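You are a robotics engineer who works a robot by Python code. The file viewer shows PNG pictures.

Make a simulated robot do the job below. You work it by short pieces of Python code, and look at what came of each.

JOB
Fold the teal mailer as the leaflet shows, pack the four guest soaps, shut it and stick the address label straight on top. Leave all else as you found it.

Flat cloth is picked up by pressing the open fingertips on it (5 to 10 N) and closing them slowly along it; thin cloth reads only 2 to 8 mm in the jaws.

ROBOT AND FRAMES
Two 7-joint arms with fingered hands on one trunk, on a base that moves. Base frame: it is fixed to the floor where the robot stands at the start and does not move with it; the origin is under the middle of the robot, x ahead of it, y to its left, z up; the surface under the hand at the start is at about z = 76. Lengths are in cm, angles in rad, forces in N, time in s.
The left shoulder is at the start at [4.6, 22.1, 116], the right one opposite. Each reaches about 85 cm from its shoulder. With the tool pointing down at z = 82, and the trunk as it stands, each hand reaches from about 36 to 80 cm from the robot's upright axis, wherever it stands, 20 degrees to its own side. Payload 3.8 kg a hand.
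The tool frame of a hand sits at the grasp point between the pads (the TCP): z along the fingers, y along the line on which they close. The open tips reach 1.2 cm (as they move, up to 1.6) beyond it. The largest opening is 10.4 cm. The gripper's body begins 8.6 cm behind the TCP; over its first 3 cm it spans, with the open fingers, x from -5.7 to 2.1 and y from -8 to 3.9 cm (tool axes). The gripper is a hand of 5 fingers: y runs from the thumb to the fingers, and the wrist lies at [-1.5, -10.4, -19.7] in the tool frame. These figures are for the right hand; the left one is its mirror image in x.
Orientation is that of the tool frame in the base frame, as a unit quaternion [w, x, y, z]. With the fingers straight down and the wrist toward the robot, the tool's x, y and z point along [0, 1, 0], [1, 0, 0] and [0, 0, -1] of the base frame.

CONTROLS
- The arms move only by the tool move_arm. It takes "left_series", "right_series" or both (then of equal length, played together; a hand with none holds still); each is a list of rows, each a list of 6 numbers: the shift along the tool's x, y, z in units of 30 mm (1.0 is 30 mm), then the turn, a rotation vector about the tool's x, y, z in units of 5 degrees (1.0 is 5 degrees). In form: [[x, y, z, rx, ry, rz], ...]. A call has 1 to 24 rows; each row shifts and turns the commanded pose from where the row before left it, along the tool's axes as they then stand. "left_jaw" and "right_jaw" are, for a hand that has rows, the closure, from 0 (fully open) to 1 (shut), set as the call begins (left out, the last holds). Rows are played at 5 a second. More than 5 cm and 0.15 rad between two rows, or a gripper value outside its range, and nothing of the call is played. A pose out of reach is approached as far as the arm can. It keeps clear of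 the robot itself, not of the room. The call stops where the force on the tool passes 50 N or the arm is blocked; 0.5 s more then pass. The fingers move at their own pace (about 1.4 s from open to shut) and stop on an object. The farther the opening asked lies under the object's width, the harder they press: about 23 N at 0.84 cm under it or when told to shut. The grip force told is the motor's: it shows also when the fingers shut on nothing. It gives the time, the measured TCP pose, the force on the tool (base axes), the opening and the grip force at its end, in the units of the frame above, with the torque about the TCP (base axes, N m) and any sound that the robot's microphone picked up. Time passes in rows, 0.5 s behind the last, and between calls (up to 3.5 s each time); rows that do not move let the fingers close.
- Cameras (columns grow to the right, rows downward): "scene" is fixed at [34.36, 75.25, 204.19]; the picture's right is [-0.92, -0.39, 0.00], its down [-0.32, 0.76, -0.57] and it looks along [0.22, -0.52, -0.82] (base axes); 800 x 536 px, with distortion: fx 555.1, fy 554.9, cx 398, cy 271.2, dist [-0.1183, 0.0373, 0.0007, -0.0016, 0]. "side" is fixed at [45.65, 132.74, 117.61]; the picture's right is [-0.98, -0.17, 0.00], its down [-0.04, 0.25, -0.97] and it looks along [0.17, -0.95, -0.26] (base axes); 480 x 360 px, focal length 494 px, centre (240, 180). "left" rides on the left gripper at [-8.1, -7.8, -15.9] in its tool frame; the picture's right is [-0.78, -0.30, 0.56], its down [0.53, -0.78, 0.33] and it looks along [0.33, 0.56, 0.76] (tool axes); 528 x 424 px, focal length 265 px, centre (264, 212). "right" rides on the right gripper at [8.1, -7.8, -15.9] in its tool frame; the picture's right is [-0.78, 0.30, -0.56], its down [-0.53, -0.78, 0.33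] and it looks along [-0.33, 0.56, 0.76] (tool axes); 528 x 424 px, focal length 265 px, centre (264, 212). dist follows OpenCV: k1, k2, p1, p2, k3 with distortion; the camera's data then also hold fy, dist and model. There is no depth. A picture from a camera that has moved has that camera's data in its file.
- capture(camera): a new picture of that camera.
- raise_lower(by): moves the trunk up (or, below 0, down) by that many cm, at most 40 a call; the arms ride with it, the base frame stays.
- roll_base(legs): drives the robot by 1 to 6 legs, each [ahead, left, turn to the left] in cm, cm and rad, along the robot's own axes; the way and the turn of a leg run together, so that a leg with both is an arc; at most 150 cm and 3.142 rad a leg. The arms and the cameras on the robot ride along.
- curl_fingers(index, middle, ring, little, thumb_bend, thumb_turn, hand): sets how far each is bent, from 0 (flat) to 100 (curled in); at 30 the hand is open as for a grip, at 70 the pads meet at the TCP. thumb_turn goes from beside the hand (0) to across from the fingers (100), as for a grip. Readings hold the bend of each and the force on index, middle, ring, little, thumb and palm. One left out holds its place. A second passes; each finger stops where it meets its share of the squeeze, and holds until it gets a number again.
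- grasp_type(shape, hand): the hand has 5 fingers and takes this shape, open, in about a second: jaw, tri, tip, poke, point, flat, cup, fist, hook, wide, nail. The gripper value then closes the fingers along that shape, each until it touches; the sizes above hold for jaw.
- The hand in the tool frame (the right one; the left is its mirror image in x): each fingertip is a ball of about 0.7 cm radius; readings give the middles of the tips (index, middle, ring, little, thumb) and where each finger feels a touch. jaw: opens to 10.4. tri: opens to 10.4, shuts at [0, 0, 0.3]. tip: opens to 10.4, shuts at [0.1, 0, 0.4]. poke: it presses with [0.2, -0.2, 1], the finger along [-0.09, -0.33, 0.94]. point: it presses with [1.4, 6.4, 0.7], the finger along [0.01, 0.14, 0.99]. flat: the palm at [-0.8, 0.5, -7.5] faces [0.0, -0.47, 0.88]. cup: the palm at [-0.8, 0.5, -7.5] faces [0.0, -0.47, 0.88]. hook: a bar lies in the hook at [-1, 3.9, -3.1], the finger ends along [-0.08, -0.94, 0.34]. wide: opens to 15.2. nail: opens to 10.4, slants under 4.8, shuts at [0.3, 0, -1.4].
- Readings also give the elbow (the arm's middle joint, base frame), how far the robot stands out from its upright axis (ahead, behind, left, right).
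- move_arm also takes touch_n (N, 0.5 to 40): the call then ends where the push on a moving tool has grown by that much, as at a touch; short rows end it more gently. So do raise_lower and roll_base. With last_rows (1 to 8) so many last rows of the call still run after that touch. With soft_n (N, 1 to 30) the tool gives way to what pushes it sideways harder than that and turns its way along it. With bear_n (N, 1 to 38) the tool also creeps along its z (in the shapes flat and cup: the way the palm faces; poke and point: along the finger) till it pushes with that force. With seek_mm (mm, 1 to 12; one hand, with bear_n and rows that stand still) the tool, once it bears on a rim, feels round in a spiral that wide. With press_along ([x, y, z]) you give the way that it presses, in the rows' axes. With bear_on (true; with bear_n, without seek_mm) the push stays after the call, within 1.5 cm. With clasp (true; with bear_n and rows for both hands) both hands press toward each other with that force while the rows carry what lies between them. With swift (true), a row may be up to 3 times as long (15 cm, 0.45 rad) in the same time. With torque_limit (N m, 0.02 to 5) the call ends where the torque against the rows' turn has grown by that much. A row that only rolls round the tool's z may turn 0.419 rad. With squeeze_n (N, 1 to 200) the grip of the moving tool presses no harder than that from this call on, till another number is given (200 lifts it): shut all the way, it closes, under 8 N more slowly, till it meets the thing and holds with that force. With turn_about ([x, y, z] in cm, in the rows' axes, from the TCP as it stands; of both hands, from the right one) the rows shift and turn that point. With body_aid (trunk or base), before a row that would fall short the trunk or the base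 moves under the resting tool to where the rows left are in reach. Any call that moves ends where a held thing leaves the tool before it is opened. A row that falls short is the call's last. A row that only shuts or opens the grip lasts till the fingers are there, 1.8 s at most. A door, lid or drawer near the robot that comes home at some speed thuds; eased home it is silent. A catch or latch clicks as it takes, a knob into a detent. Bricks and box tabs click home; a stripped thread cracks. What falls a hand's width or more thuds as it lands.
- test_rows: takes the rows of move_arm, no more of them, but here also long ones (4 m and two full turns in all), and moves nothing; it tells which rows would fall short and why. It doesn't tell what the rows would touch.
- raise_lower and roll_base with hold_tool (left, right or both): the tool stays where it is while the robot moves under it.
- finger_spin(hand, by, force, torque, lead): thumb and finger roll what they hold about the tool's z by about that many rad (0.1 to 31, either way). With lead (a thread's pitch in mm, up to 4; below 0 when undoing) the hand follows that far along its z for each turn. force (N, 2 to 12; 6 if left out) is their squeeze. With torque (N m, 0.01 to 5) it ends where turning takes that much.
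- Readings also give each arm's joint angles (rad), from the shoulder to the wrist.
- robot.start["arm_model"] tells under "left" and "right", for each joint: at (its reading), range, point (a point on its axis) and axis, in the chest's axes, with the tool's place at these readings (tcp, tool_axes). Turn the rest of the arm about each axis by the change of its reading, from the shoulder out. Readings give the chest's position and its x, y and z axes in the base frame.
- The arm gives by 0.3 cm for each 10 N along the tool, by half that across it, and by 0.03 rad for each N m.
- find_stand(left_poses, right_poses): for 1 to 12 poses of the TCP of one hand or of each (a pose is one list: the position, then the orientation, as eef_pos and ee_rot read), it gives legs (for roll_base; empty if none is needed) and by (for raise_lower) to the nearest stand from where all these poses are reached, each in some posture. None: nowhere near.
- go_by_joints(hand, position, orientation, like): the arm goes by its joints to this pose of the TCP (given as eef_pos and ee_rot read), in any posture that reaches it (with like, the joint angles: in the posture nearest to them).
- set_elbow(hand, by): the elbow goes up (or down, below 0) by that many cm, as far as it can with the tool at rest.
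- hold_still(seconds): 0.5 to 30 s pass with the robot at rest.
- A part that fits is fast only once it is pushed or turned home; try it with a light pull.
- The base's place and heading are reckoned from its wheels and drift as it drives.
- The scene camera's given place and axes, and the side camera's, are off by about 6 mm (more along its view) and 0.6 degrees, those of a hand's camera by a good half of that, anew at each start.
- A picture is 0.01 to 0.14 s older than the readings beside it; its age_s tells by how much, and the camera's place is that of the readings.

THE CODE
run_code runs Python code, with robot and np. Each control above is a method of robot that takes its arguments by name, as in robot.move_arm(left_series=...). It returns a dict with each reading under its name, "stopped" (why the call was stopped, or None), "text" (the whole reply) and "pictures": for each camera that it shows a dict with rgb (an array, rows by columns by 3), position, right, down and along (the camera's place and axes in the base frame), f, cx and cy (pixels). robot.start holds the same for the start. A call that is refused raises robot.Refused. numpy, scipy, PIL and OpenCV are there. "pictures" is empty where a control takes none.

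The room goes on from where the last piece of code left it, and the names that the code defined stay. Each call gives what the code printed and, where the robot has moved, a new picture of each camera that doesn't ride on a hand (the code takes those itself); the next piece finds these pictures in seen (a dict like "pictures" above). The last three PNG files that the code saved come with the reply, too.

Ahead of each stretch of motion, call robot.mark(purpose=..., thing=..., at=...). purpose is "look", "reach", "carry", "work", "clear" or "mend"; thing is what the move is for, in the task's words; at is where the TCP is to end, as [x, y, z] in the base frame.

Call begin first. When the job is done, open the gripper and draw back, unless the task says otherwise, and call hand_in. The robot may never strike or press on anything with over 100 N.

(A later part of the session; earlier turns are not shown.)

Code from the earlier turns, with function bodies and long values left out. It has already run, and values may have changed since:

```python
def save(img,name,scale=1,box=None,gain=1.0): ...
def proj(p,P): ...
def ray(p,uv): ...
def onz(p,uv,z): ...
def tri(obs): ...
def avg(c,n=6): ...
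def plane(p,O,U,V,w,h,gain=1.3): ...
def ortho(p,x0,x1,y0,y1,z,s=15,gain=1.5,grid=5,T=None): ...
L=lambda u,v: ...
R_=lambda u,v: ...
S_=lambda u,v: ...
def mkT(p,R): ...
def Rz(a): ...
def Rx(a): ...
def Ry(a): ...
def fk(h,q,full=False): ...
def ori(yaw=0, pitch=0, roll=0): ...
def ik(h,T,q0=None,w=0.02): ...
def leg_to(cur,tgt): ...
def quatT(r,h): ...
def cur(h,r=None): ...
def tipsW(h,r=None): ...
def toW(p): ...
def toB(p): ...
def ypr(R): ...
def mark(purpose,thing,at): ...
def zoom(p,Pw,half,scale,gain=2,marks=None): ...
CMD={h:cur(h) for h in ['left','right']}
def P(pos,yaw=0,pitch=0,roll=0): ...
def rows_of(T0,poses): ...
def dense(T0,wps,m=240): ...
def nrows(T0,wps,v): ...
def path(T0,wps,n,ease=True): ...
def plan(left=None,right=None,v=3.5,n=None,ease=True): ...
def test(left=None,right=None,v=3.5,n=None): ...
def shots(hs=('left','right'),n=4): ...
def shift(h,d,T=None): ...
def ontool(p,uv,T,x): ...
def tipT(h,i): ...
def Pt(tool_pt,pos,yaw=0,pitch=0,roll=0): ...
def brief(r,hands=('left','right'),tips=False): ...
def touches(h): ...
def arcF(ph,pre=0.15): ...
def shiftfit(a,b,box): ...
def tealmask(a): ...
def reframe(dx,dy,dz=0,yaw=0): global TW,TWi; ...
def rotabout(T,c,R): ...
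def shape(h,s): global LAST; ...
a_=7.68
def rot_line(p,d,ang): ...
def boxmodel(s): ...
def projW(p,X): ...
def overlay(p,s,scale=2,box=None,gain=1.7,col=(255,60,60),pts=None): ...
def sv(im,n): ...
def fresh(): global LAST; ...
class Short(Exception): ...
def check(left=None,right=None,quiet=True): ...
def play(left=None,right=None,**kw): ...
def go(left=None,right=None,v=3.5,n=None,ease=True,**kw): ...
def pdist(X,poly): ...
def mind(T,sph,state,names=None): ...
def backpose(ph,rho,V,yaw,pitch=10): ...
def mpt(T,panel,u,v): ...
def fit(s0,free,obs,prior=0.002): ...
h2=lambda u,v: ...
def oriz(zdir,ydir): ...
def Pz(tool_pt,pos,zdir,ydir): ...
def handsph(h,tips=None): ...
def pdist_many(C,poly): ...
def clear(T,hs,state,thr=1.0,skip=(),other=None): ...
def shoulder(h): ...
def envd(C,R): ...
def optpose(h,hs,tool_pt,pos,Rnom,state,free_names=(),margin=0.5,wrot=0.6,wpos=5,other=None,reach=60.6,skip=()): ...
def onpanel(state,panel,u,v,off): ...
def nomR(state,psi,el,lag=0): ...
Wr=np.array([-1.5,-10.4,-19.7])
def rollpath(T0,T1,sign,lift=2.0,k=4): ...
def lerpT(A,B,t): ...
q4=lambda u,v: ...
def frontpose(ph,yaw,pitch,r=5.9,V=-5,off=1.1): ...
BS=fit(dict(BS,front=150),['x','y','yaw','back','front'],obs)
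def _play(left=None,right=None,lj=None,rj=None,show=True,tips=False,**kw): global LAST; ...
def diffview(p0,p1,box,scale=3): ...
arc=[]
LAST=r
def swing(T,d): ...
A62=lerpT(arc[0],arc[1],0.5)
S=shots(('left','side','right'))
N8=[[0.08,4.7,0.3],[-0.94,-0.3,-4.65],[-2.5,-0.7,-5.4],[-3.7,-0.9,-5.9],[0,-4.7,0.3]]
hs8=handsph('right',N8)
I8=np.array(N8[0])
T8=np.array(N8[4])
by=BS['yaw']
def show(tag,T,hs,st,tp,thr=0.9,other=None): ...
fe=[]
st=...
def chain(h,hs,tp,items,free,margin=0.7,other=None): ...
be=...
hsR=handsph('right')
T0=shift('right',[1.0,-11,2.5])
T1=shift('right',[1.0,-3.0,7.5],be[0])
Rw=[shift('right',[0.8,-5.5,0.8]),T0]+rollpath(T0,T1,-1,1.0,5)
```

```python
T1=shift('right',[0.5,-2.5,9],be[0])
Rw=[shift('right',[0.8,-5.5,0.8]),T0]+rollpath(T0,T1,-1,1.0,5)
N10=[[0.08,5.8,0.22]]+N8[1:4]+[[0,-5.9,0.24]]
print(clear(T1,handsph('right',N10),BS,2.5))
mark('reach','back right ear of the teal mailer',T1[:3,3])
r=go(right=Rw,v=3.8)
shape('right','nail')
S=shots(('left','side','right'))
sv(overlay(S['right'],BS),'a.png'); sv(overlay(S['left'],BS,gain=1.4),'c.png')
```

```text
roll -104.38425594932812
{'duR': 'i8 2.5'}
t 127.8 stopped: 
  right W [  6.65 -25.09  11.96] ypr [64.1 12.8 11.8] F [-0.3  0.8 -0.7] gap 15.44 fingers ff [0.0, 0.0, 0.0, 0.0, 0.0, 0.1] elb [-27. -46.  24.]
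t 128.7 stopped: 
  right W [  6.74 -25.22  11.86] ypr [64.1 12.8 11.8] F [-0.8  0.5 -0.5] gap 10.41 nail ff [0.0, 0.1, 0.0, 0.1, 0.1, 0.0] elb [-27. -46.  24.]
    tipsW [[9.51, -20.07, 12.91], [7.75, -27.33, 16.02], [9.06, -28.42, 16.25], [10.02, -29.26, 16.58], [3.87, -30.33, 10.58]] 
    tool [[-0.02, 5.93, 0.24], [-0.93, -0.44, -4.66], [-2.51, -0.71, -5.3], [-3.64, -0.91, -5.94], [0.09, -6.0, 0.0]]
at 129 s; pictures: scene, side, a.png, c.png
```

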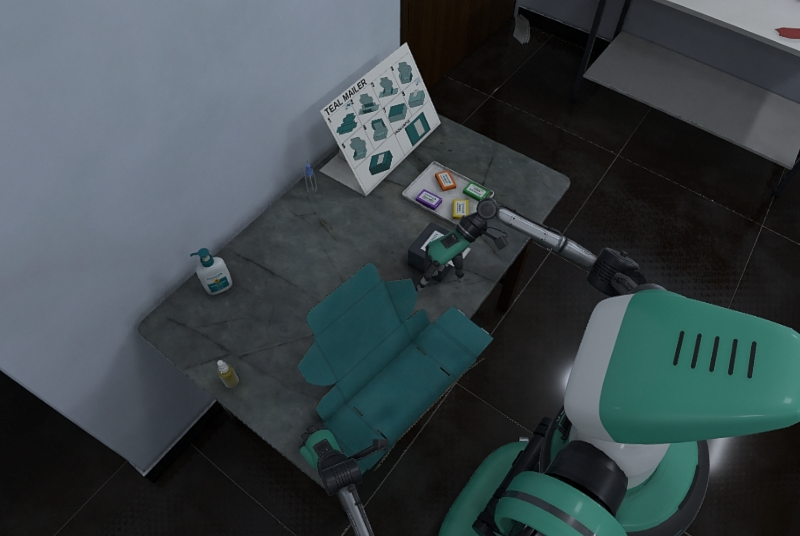

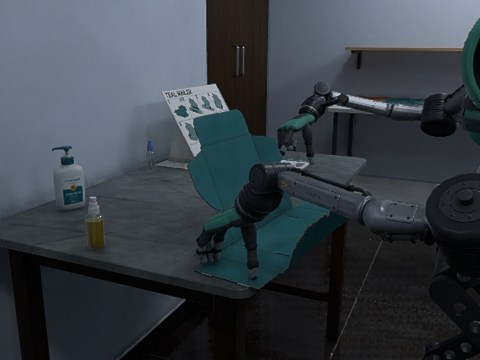

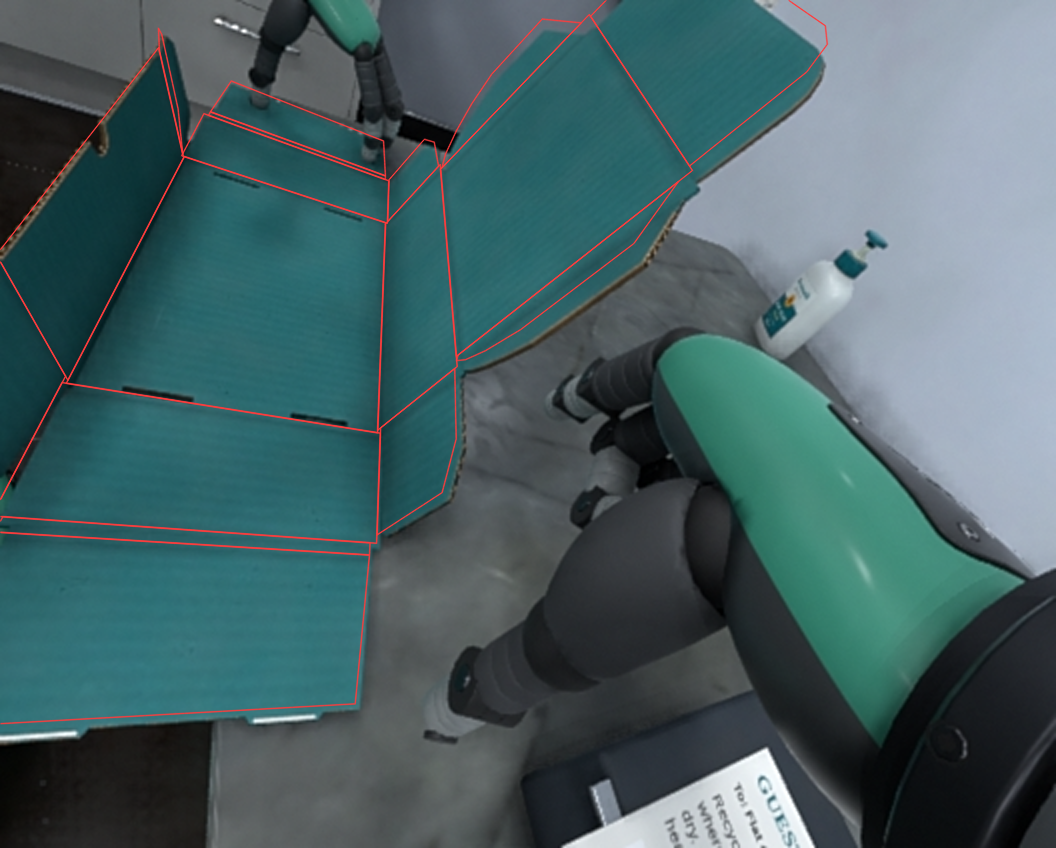

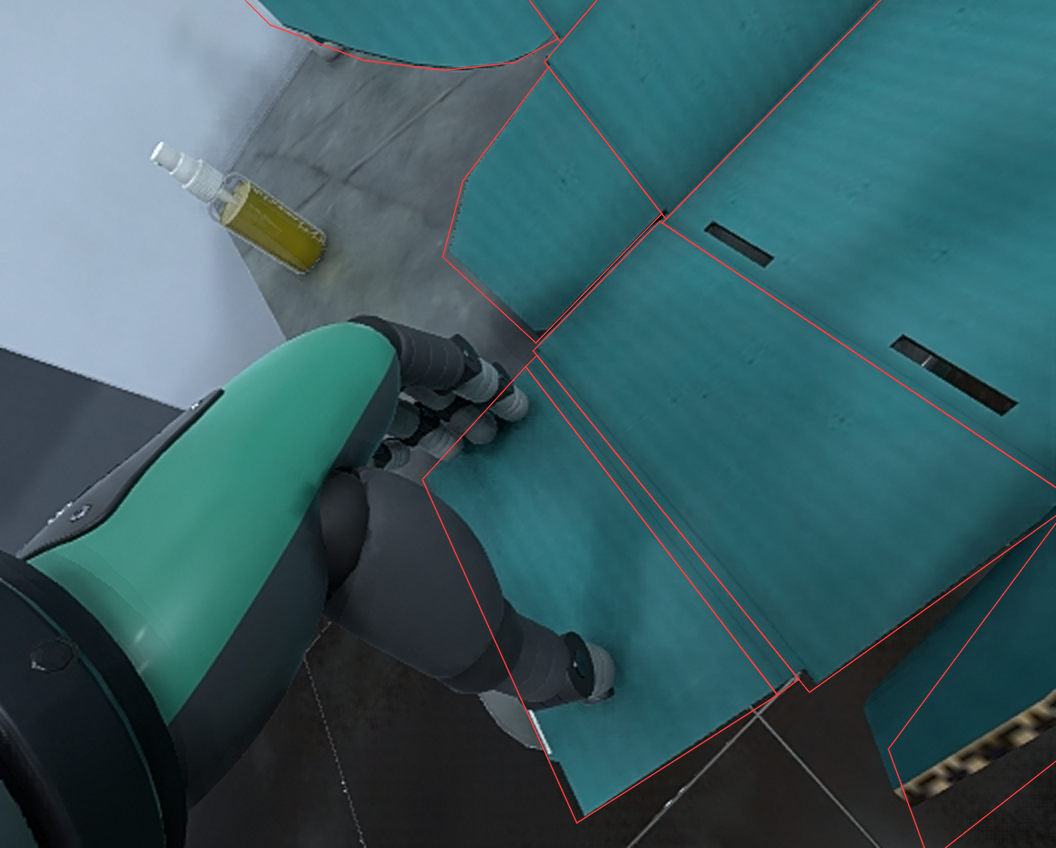

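```python
BS.update(back=67,feL=-9)
CMD['right']=cur('right')
b0=shift('right',[0.45,0,0],be[0])
mark('reach','back right ear of the teal mailer',b0[:3,3])
r=go(right=[shift('right',[0.6,-1,3.5],be[0]),b0],v=2.2,rj=0.23); assert max(r['right_finger forces'])<0.6
mark('work','fold in the back right ear',be[4][:3,3])
r=go(right=be[1:5],v=2.0,tips=True)
S=shots(('left','right'))
st=dict(BS,beR=90)
sv(overlay(S['right'],st),'a.png')
```

```text
t 130.3 stopped: 
  right W [  6.73 -22.43   3.17] ypr [63.6 12.4 12. ] F [-0.1 -0.8  0.4] gap 8.8 nail ff [0.0, 0.0, 0.0, 0.0, 0.0, 0.0] elb [-28. -43.  21.]
t 134.2 stopped: 
  right W [ -0.57 -16.99   5.54] ypr [55.7 17.5  2.5] F [ 0.6 -0.6 -0.3] gap 8.21 nail ff [1.0, 0.0, 0.1, 0.0, 0.0, 0.0] elb [-36. -48.  21.]
    tipsW [[2.1, -13.25, 6.6], [-0.67, -19.13, 9.81], [0.39, -20.4, 10.43], [1.2, -21.37, 11.07], [-3.18, -20.78, 3.78]] 
    tool [[-0.05, 4.7, 0.36], [-0.93, -0.44, -4.66], [-2.49, -0.67, -5.46], [-3.68, -0.79, -6.22], [-0.05, -4.92, 0.3]]
     right_touch [[0.21, 5.19, 1.14], None, None, None, None]
at 134 s; pictures: scene, side, a.png
```

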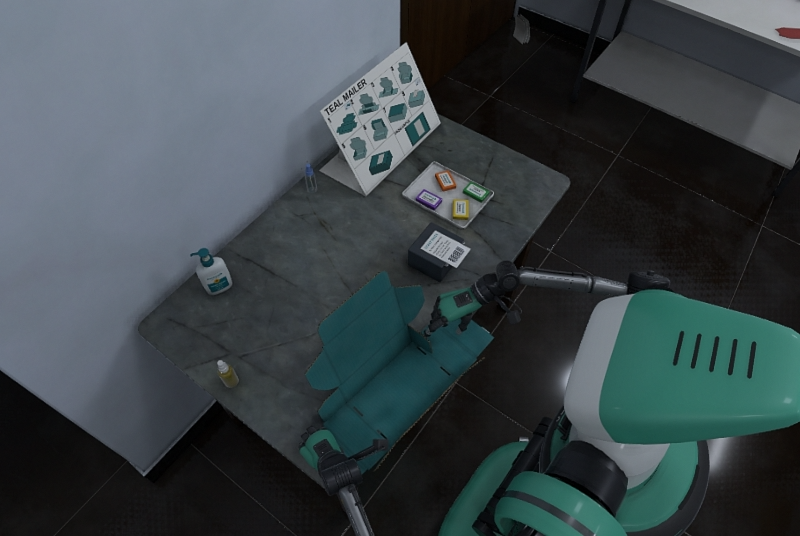

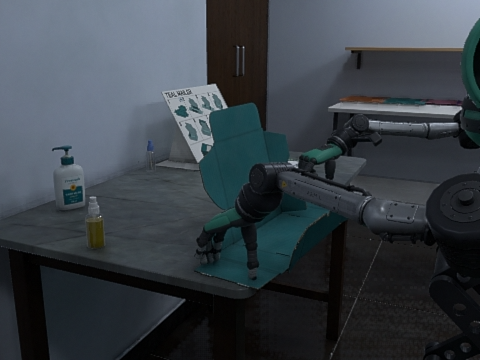

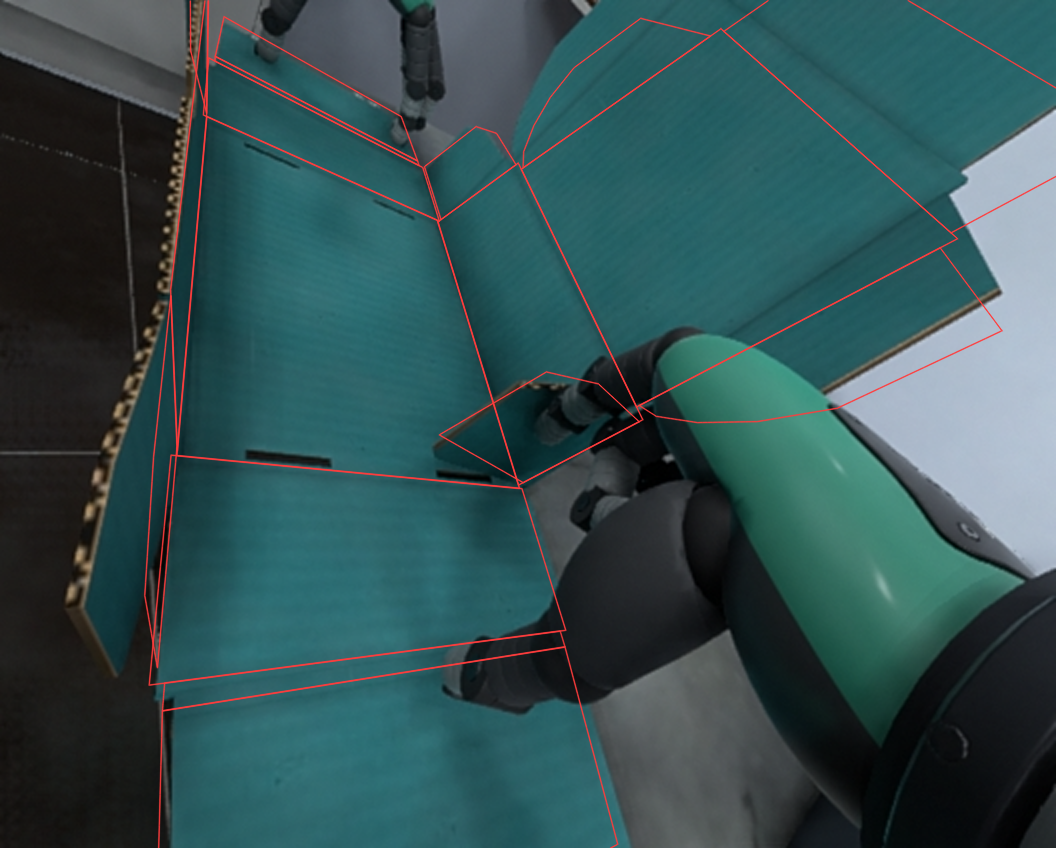

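```python
mark('work','fold in the back right ear',be[-1][:3,3])
r=go(right=[shift('right',[0,0,-0.4],T) for T in be[5:]],v=1.5,tips=True); touches('right')
S=shots(('left','right'))
st=dict(BS,beR=145)
sv(overlay(S['right'],st),'a.png')
```

```text
t 136.9 stopped: 
  right W [  0.2  -11.09   5.01] ypr [31.5 12.   0.3] F [-0.1  0.2  0.9] gap 7.99 nail ff [0.5, 0.1, 0.0, 0.0, 0.0, 0.1] elb [-36. -40.  15.]
    tipsW [[4.21, -8.7, 5.64], [-0.5, -12.64, 9.47], [-0.01, -14.17, 10.2], [0.37, -15.33, 10.91], [-3.83, -13.62, 3.69]] 
    tool [[-0.05, 4.7, 0.36], [-0.93, -0.44, -4.66], [-2.49, -0.67, -5.46], [-3.68, -0.79, -6.22], [-0.05, -4.92, 0.3]]
     right_touch [[0.38, 5.21, 1.1], None, None, None, None]
    touchW [[4.54, -7.98, 5.02], None, None, None, None]
at 137 s; pictures: scene, side, a.png
```

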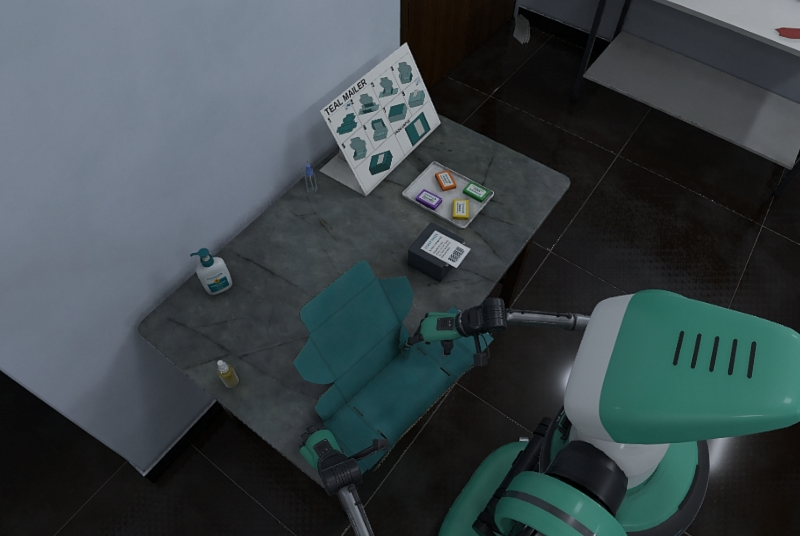

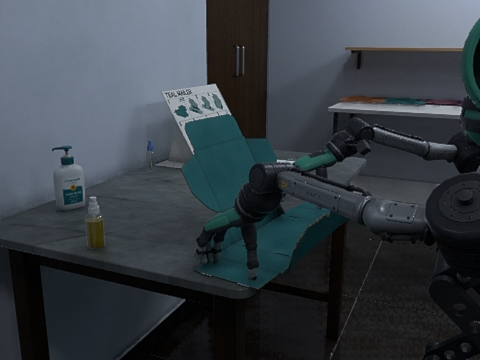

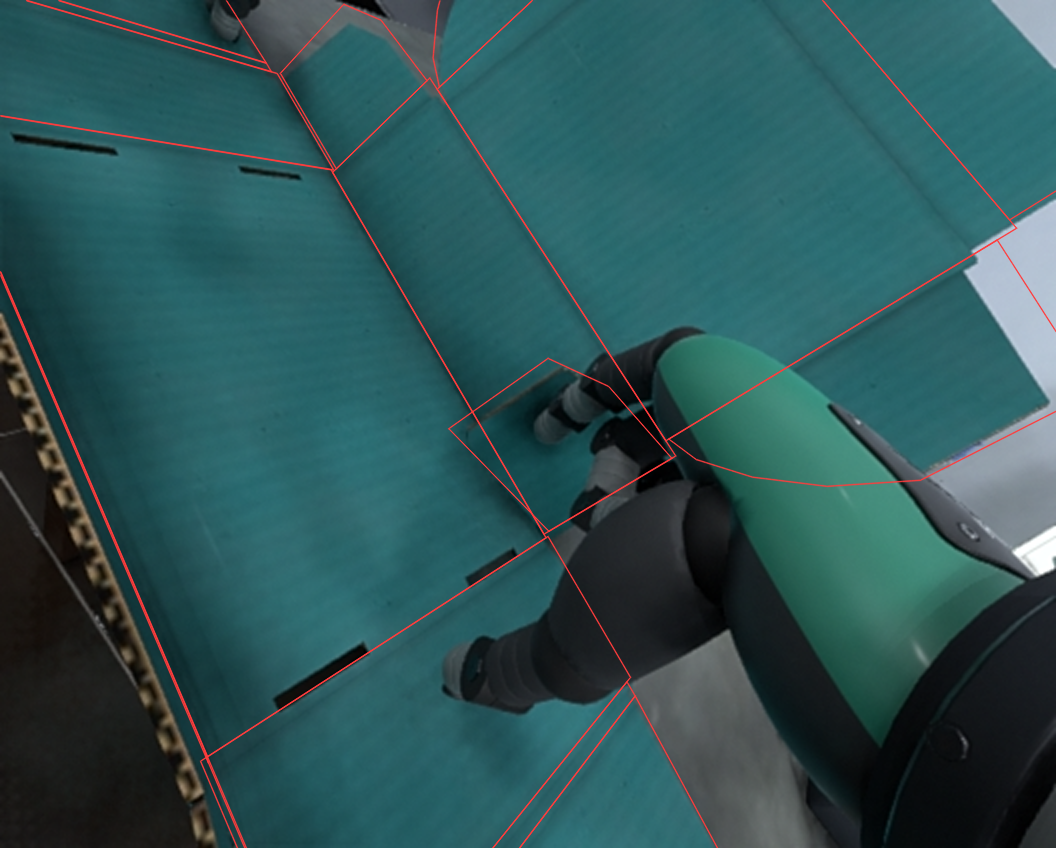

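```python
BS.update(feR=-18)
fe=chain('right',hs8,T8,[(an,onpanel(dict(BS,feR=an),'feR',-a_-4.7,-11.55-r_,-1.08),ori(yw+by,30),dict(BS,beR=78,feR=max(an,-18))) for an,yw,r_ in ((-36,56,5.7),(-10,58,5.7),(15,62,5.6),(40,66,5.5),(65,70,5.4),(90,76,5.3),(115,82,5.2),(135,86,5.2),(152,88,5.2))],('t10','t8'))
CMD['right']=cur('right')
hov=shift('right',[0.3,-0.5,6.0],fe[0])
Rw=[shift('right',[0,0,0.2],be[5]),shift('right',[-0.5,-1.2,1.2],be[4]),Pt(I8,[-1.5,-15.5,12.5],55,22),hov]
st=dict(BS,beR=78)
print([clear(T,hs8,st,1.0) for T in path(CMD['right'],Rw+[fe[0]],16)])
assert check(right=Rw+fe)
mark('reach','front right ear of the teal mailer',hov[:3,3])
r=go(right=Rw,v=3.0)
S=shots(('left','right'))
sv(overlay(S['right'],st),'a.png')
```

```text
-36 [-15.5 -14.4   4.2] [50. 30. -0.] {'front': 'i10 0.7'} [-24. -27.  19.]
-10 [-13.5 -16.1   4.6] [52. 30.  0.] {'feR': 't10 0.2'} [-22. -29.  19.]
15 [-11.1 -16.6   5.1] [56. 30.  0.] {'feR': 't10 0.2'} [-18. -30.  20.]
40 [ -8.8 -16.1   5.5] [60. 30. -0.] {'feR': 't10 0.2'} [-15. -30.  20.]
65 [ -6.9 -14.6   5.8] [64. 30.  0.] {'feR': 't10 0.2'} [-12. -29.  20.]
90 [ -5.9 -12.5   6. ] [70. 30.  0.] {'feR': 't10 0.2'} [-10. -27.  20.]
115 [ -5.7 -10.2   6. ] [76. 30.  0.] {'feR': 't10 0.2'} [ -8. -25.  20.]
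135 [-6.3 -8.5  5.8] [80. 30.  0.] {'feR': 't10 0.2'} [ -7. -23.  20.]
152 [-7.1 -7.2  5.6] [82. 30.  0.] {'feR': 't10 0.2'} [ -8. -22.  20.]
[{'beR': 'r7 -0.3'}, {'beR': 'r7 0.1'}, {'beR': 'm7 0.1'}, {'beR': 'm7 0.7'}, {'beR': 'i10 -0.4'}, {'beR': 'i10 0.0'}, {}, {}, {}, {}, {}, {}, {}, {}, {}, {'front': 'i10 0.7'}]
right hand would fall short: row 4 (row 4: joint 4 at its end (1 is at the shoulder); short by 0.9 cm and 0.017 rad; another posture of the arm reaches the last pose; with body_aid the robot looks for a place from which the rows are in reach)
Traceback (most recent call last):
  File "code68", line 9, in <module>
    assert check(right=Rw+fe)
           ~~~~~^^^^^^^^^^^^^
AssertionError
at 137 s; pictures: scene, side
```

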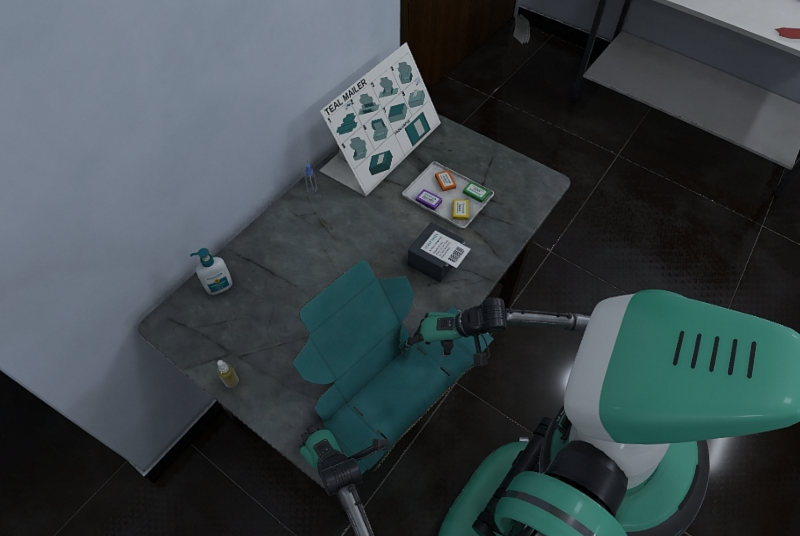

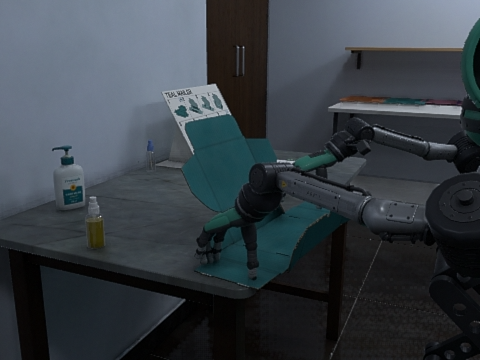

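```python
S=shots(('scene','side','left','right'),3)
st=dict(BS,beR=140,back=62)
sv(overlay(S['scene'],st,3,(250,130,650,450),1.3),'a.png')
sv(overlay(S['right'],st,2),'b.png')
sv(overlay(S['left'],st,2),'c.png')
```

```text
at 137 s; pictures: a.png, b.png, c.png
```

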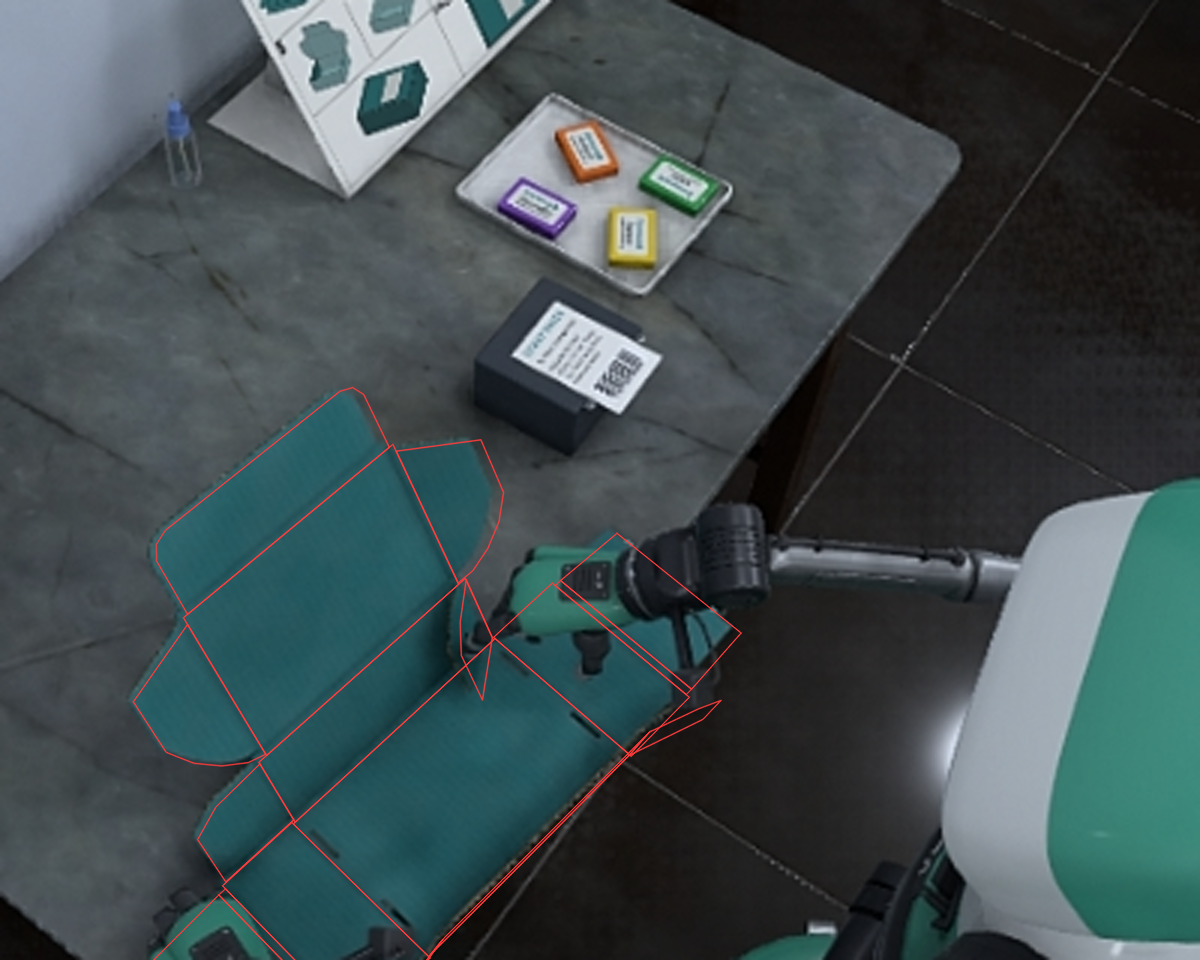

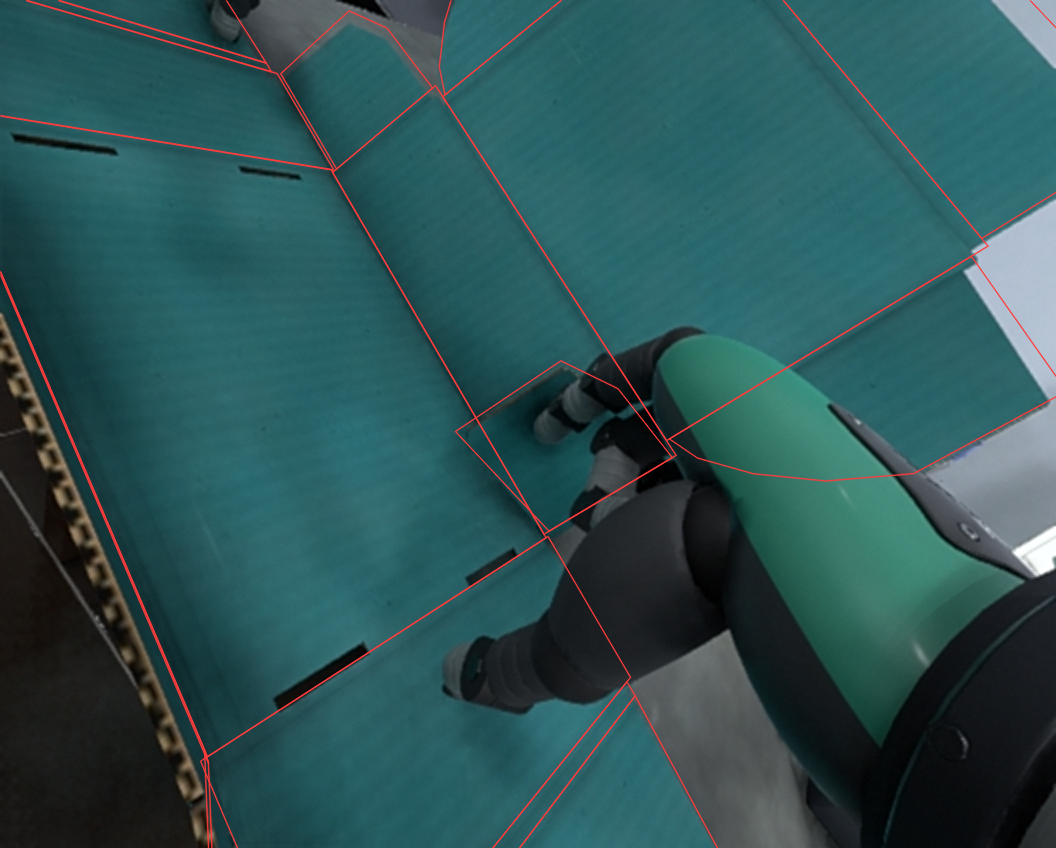

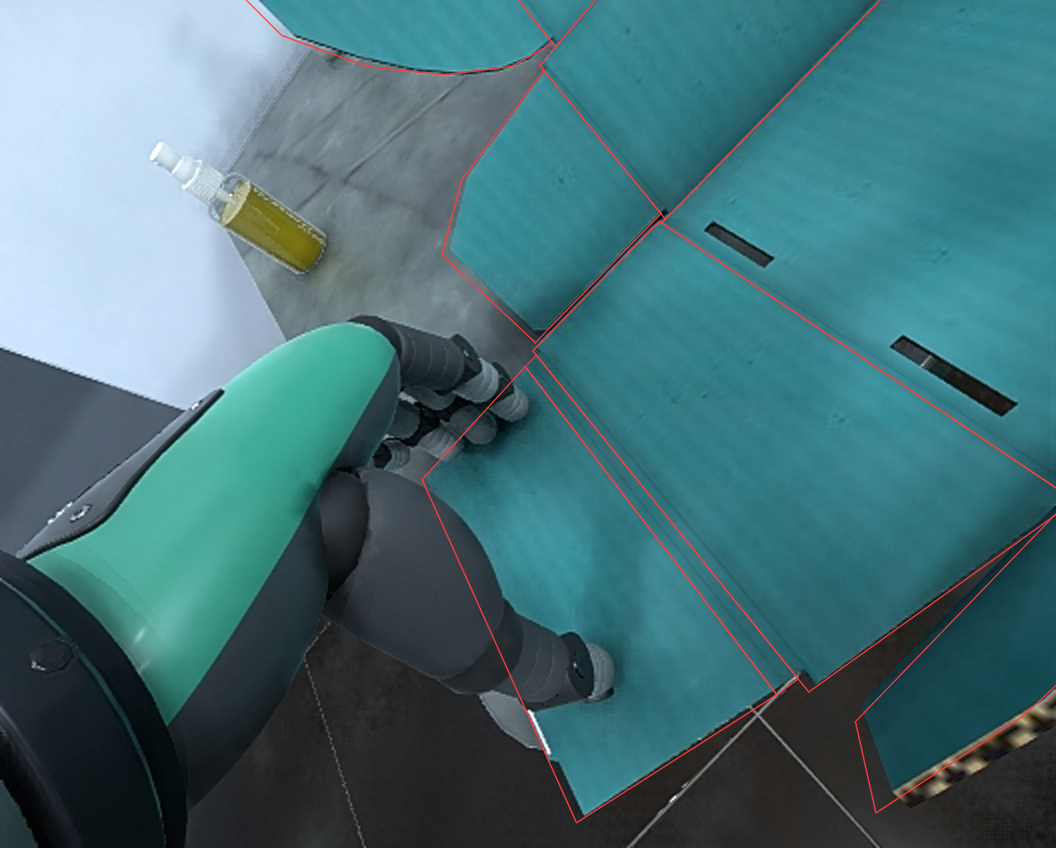

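```python
print('be');
for T in be: print((T@np.r_[I8,1])[:3].round(1),ypr(T[:3,:3]).round(0))
print('fe')
for T in fe: print((T@np.r_[T8,1])[:3].round(1),ypr(T[:3,:3]).round(0),(T@np.r_[Wr,1])[:3].round(0), round(np.linalg.norm((T@np.r_[Wr,1])[:3]-shoulder('right')),1))
print(I8,T8,LAST['right_joint angles'])
st=dict(BS,beR=80)
pol=boxmodel(st)[0]
print(pol['feR'].round(1)); print(pol['owR'].round(1)); print(pol['iwR'].round(1))
print(robot.start['arm_model']['right'])
```

```text
be
[  8.4 -18.4   3.8] [64. 13. 12.]
[  5.9 -18.5   4.8] [66. 17. 29.]
[  3.9 -17.4   5.7] [66. 22. 21.]
[  2.5 -15.6   6.3] [63. 22. 11.]
[  2.  -13.3   6.6] [56. 17.  2.]
[  2.4 -11.1   6.6] [46. 12.  0.]
[ 3.3 -9.6  6.3] [38. 12.  0.]
[ 4.2 -8.6  5.9] [32. 12. -0.]
fe
[-15.5 -14.4   4.2] [50. 30. -0.] [-24. -27.  19.] 28.2
[-13.5 -16.1   4.6] [52. 30.  0.] [-22. -29.  19.] 29.6
[-11.1 -16.6   5.1] [56. 30.  0.] [-18. -30.  20.] 31.8
[ -8.8 -16.1   5.5] [60. 30. -0.] [-15. -30.  20.] 34.0
[ -6.9 -14.6   5.8] [64. 30.  0.] [-12. -29.  20.] 36.1
[ -5.9 -12.5   6. ] [70. 30.  0.] [-10. -27.  20.] 38.1
[ -5.7 -10.2   6. ] [76. 30.  0.] [ -8. -25.  20.] 39.5
[-6.3 -8.5  5.8] [80. 30.  0.] [ -7. -23.  20.] 40.1
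[-7.1 -7.2  5.6] [82. 30.  0.] [ -8. -22.  20.] 40.0
[0.08 4.7  0.3 ] [ 0.  -4.7  0.3] [0.257, 0.56, -0.532, 2.087, 0.407, -1.016, 0.218]
[[-10.1 -11.    0.7]
 [-13.  -17.6   0.2]
 [-14.  -17.5   5.4]
 [-13.2 -15.2   6.8]
 [-11.4 -10.8   7.4]]
[[-10.2 -11.2   0.4]
 [-11.  -18.6   0.4]
 [  4.6 -20.3   0.4]
 [  5.4 -12.9   0.4]]
[[-10.8 -19.3   0.4]
 [-11.2 -26.4   0.4]
 [  3.  -28.    0.4]
 [  4.2 -21.    0.4]]
{'at': [0.47159, -0.05725, -0.32306, 2.28272, -0.16197, -2.008, 0.2255], 'range': [[-1.15192, 2.96706], [-0.40143, 2.56563], [-2.56563, 2.56563], [0.03491, 2.51327], [-2.86234, 2.86234], [-2.00713, 2.00713], [-3.00197, 3.00197]], 'point': [[3.97, -15.22, 0.02], [3.97, -22.12, 0.02], [7.95, -21.62, -7.77], [19.7, -19.51, -24.62], [25.87, -16.64, -16.1], [33.38, -12.12, 4.41], [37.22, -12.12, 0.47]], 'axis': [[0.0, -1.0, -0.0001], [-0.8907, 0.0, -0.4545], [0.4538, 0.0574, -0.8893], [0.3075, -0.9467, 0.0958], [0.3368, 0.2025, 0.9196], [0.16, -0.9747, 0.156], [0.6981, 0.0, -0.716]], 'slides': [False, False, False, False, False, False, False], 'tcp': [46.23, -10.62, -13.84], 'tool_axes': [[0.0001, 1.0, 0.0001], [0.992, -0.0001, 0.1266], [0.1266, 0.0001, -0.992]]}
at 137 s; pictures: none, as the robot has not moved
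```

```python
def up(T,d): 
    T=T.copy(); T[:3,3]+=d; return T
def scan(h,T0,wps,hs,st,n=24,thr=0.8,skip=(),other=None):
    for i,T in enumerate(path(T0,wps,n,False)):
        c=clear(T,hs,st,thr,skip,other)
        if c: print(i,T[:3,3].round(1),c)
st=dict(BS,beR=80)
Rw=[up(be[5],[0,0,.2]),up(be[4],[-.5,-1.2,1.2]),Pt(I8,[-1.5,-15.5,12.5],55,22),Pt(T8,[-12.3,-17.6,8.6],66,27),Pt(T8,[-15.0,-16.9,6.8],62,28),Pt(T8,[-15.4,-15.3,4.6],57,29)]
scan('right',CMD['right'],Rw,hs8,st)
pl=plan(right=Rw+fe[1:],v=3.0)
print(len(pl['right']),check(**pl))
print(check(**plan(right=Rw,v=3.0)))
for T in Rw: print((T@np.r_[Wr,1])[:3].round(0), round(np.linalg.norm((T@np.r_[Wr,1])[:3]-shoulder('right')),1))
```

```text
0 [ -0.1 -11.6   5.2] {'beR': 'r7 -0.2'}
1 [ -0.3 -12.2   5.5] {'beR': 'm8 0.1'}
2 [ -0.5 -12.9   5.7] {'beR': 'm7 0.1'}
3 [ -0.7 -13.5   5.9] {'beR': 'm7 0.1'}
4 [ -0.8 -14.3   6. ] {'beR': 'm7 0.4'}
6 [ -0.9 -16.1   6.3] {'beR': 'i10 -0.1'}
7 [ -0.9 -17.2   6.4] {'beR': 'i10 -0.7'}
8 [ -1.  -18.    6.6] {'beR': 'i10 0.0'}
9 [ -1.2 -18.5   7.1] {'beR': 'i10 0.5'}
21 [-13.1 -13.4   9.3] {'feR': 't10 0.6'}
22 [-13.2 -12.8   8.3] {'feR': 't10 0.7'}
23 [-13.2 -12.    7.1] {'front': 'i10 0.7'}
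22 True
True
[-10. -26.  23.] 36.7
[ -8. -33.  22.] 39.0
[-13. -34.  25.] 34.0
[-17. -31.  24.] 30.7
[-20. -30.  22.] 28.8
[-22. -28.  19.] 29.0
at 137 s; pictures: scene, side
```

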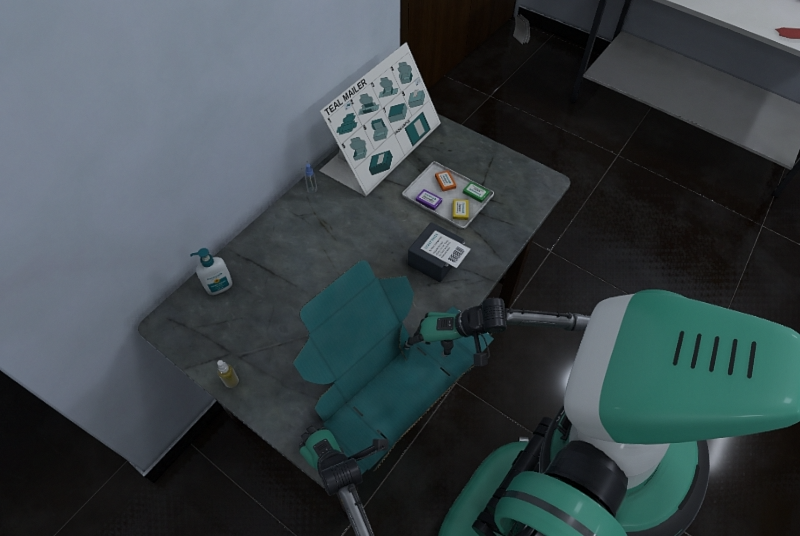

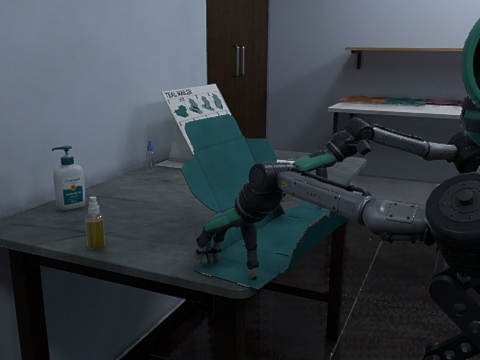

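```python
mark('reach','front right ear of the teal mailer',Rw[-1][:3,3])
r=go(right=Rw,v=3.0)
S=shots(('scene','right','left'),3)
st=dict(BS,beR=80)
sv(overlay(S['scene'],st,3,(250,130,650,450),1.3),'a.png')
sv(overlay(S['right'],st,2,pts=tipsW('right')),'b.png')
sv(overlay(S['left'],st,2),'c.png')
```

```text
t 140.2 stopped: 
  right W [-13.11 -12.     7.11] ypr [56.7 28.9 -0.2] F [-0.1 -0.4 -0.4] gap 7.98 nail ff [0.0, 0.0, 0.0, 0.1, 0.0, 0.0] elb [-46. -50.  24.]
at 140 s; pictures: scene, side, a.png, b.png, c.png
```

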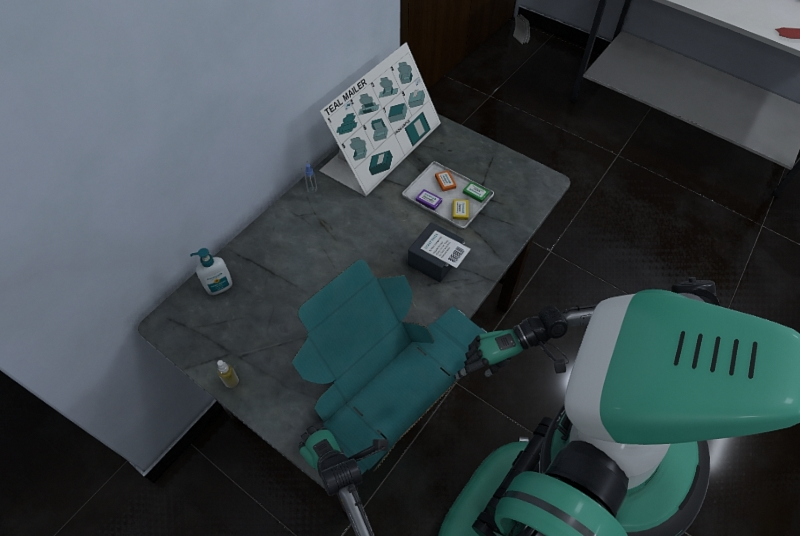

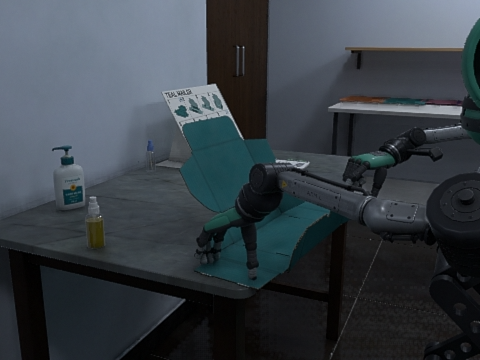

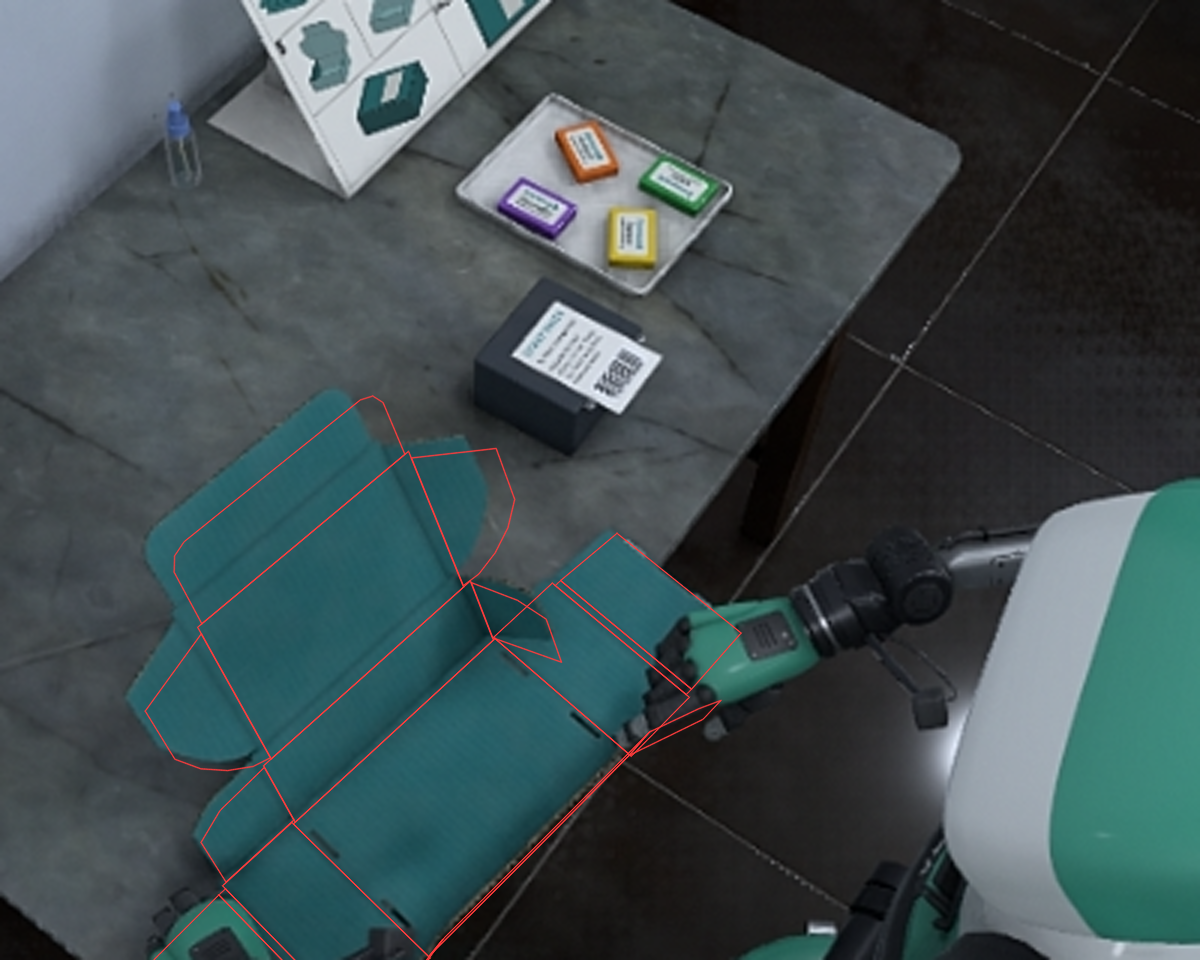

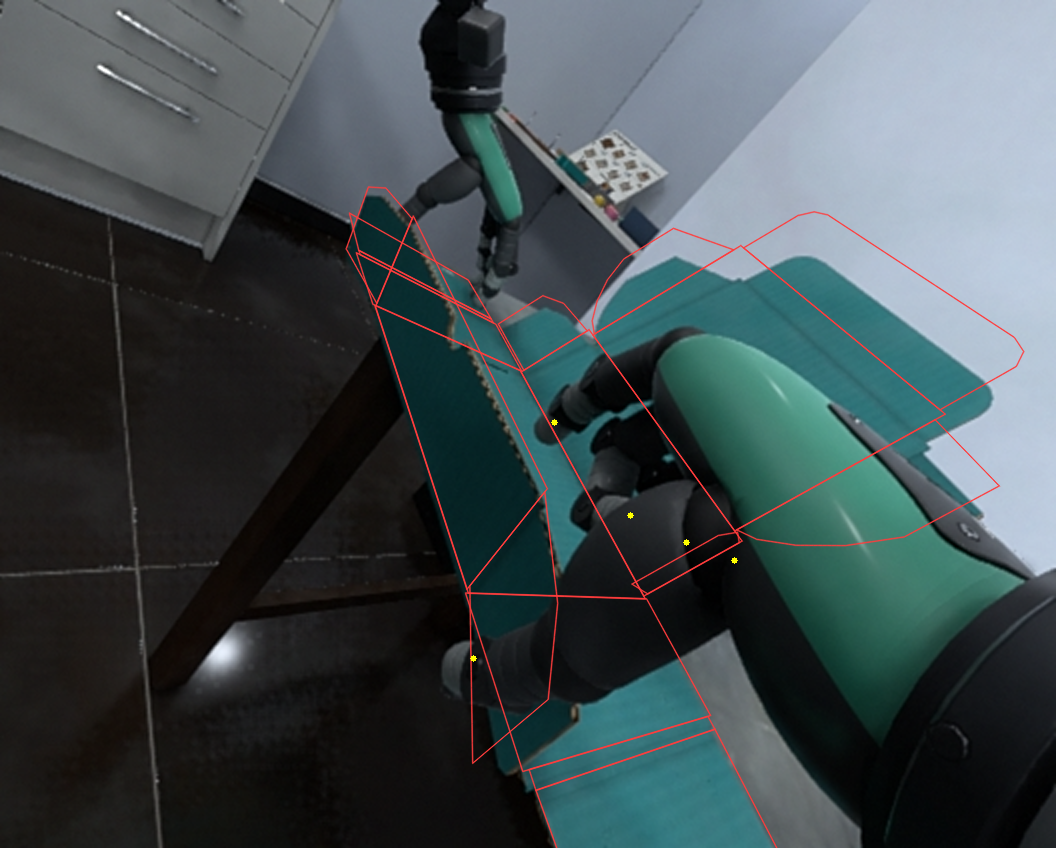

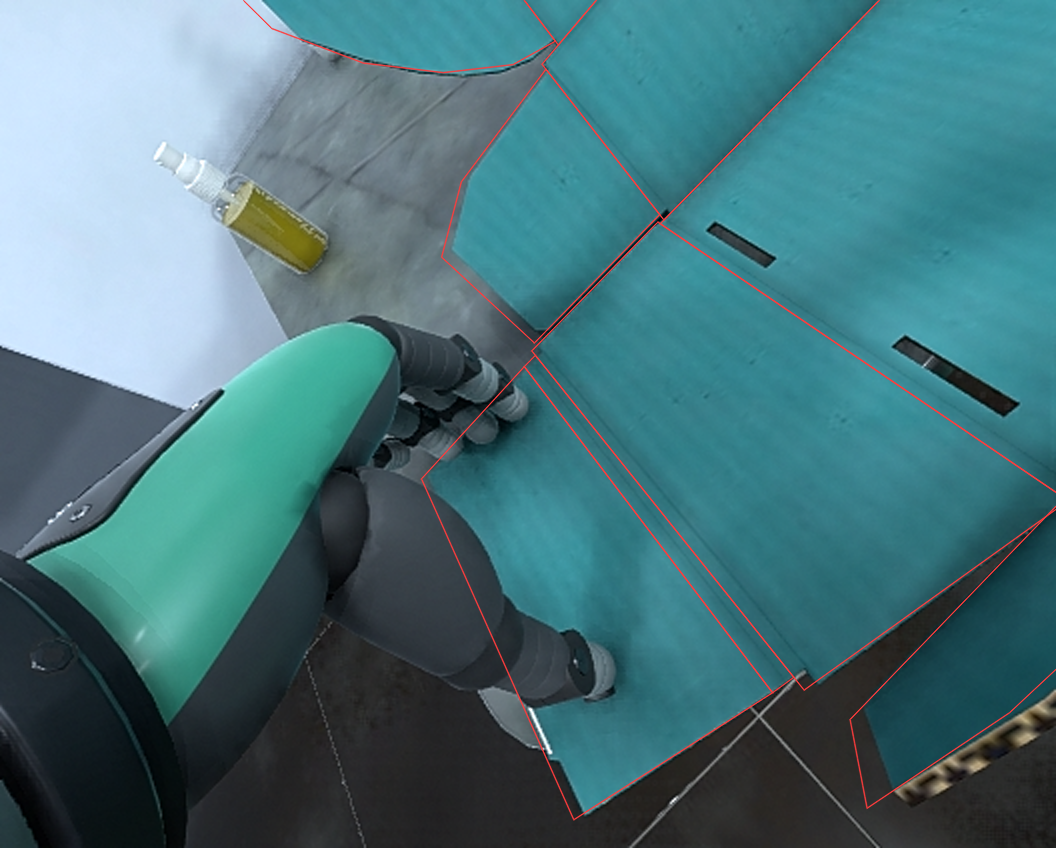

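```python
mark('work','front right ear of the teal mailer',fe[-1][:3,3])
r=go(right=fe[1:],v=2.2)
S=shots(('scene','right','left'),3)
st=dict(BS,beR=65,back=60,feR=145)
sv(overlay(S['scene'],st,3,(250,130,650,450),1.3),'a.png')
sv(overlay(S['right'],st,2,pts=tipsW('right')),'b.png')
sv(overlay(S['left'],st,2),'c.png')
```

```text
t 142.9 stopped: 
  right W [-6.77 -3.15  8.19] ypr [82.2 30.1  0.2] F [-0.6 -0.7  0.9] gap 7.85 nail ff [0.1, 0.0, 0.0, 0.0, 0.6, 0.0] elb [-33. -43.  18.]
     right_touch [None, None, None, None, [0.55, -4.5, 0.66]]
at 143 s; pictures: scene, side, a.png, b.png, c.png
```

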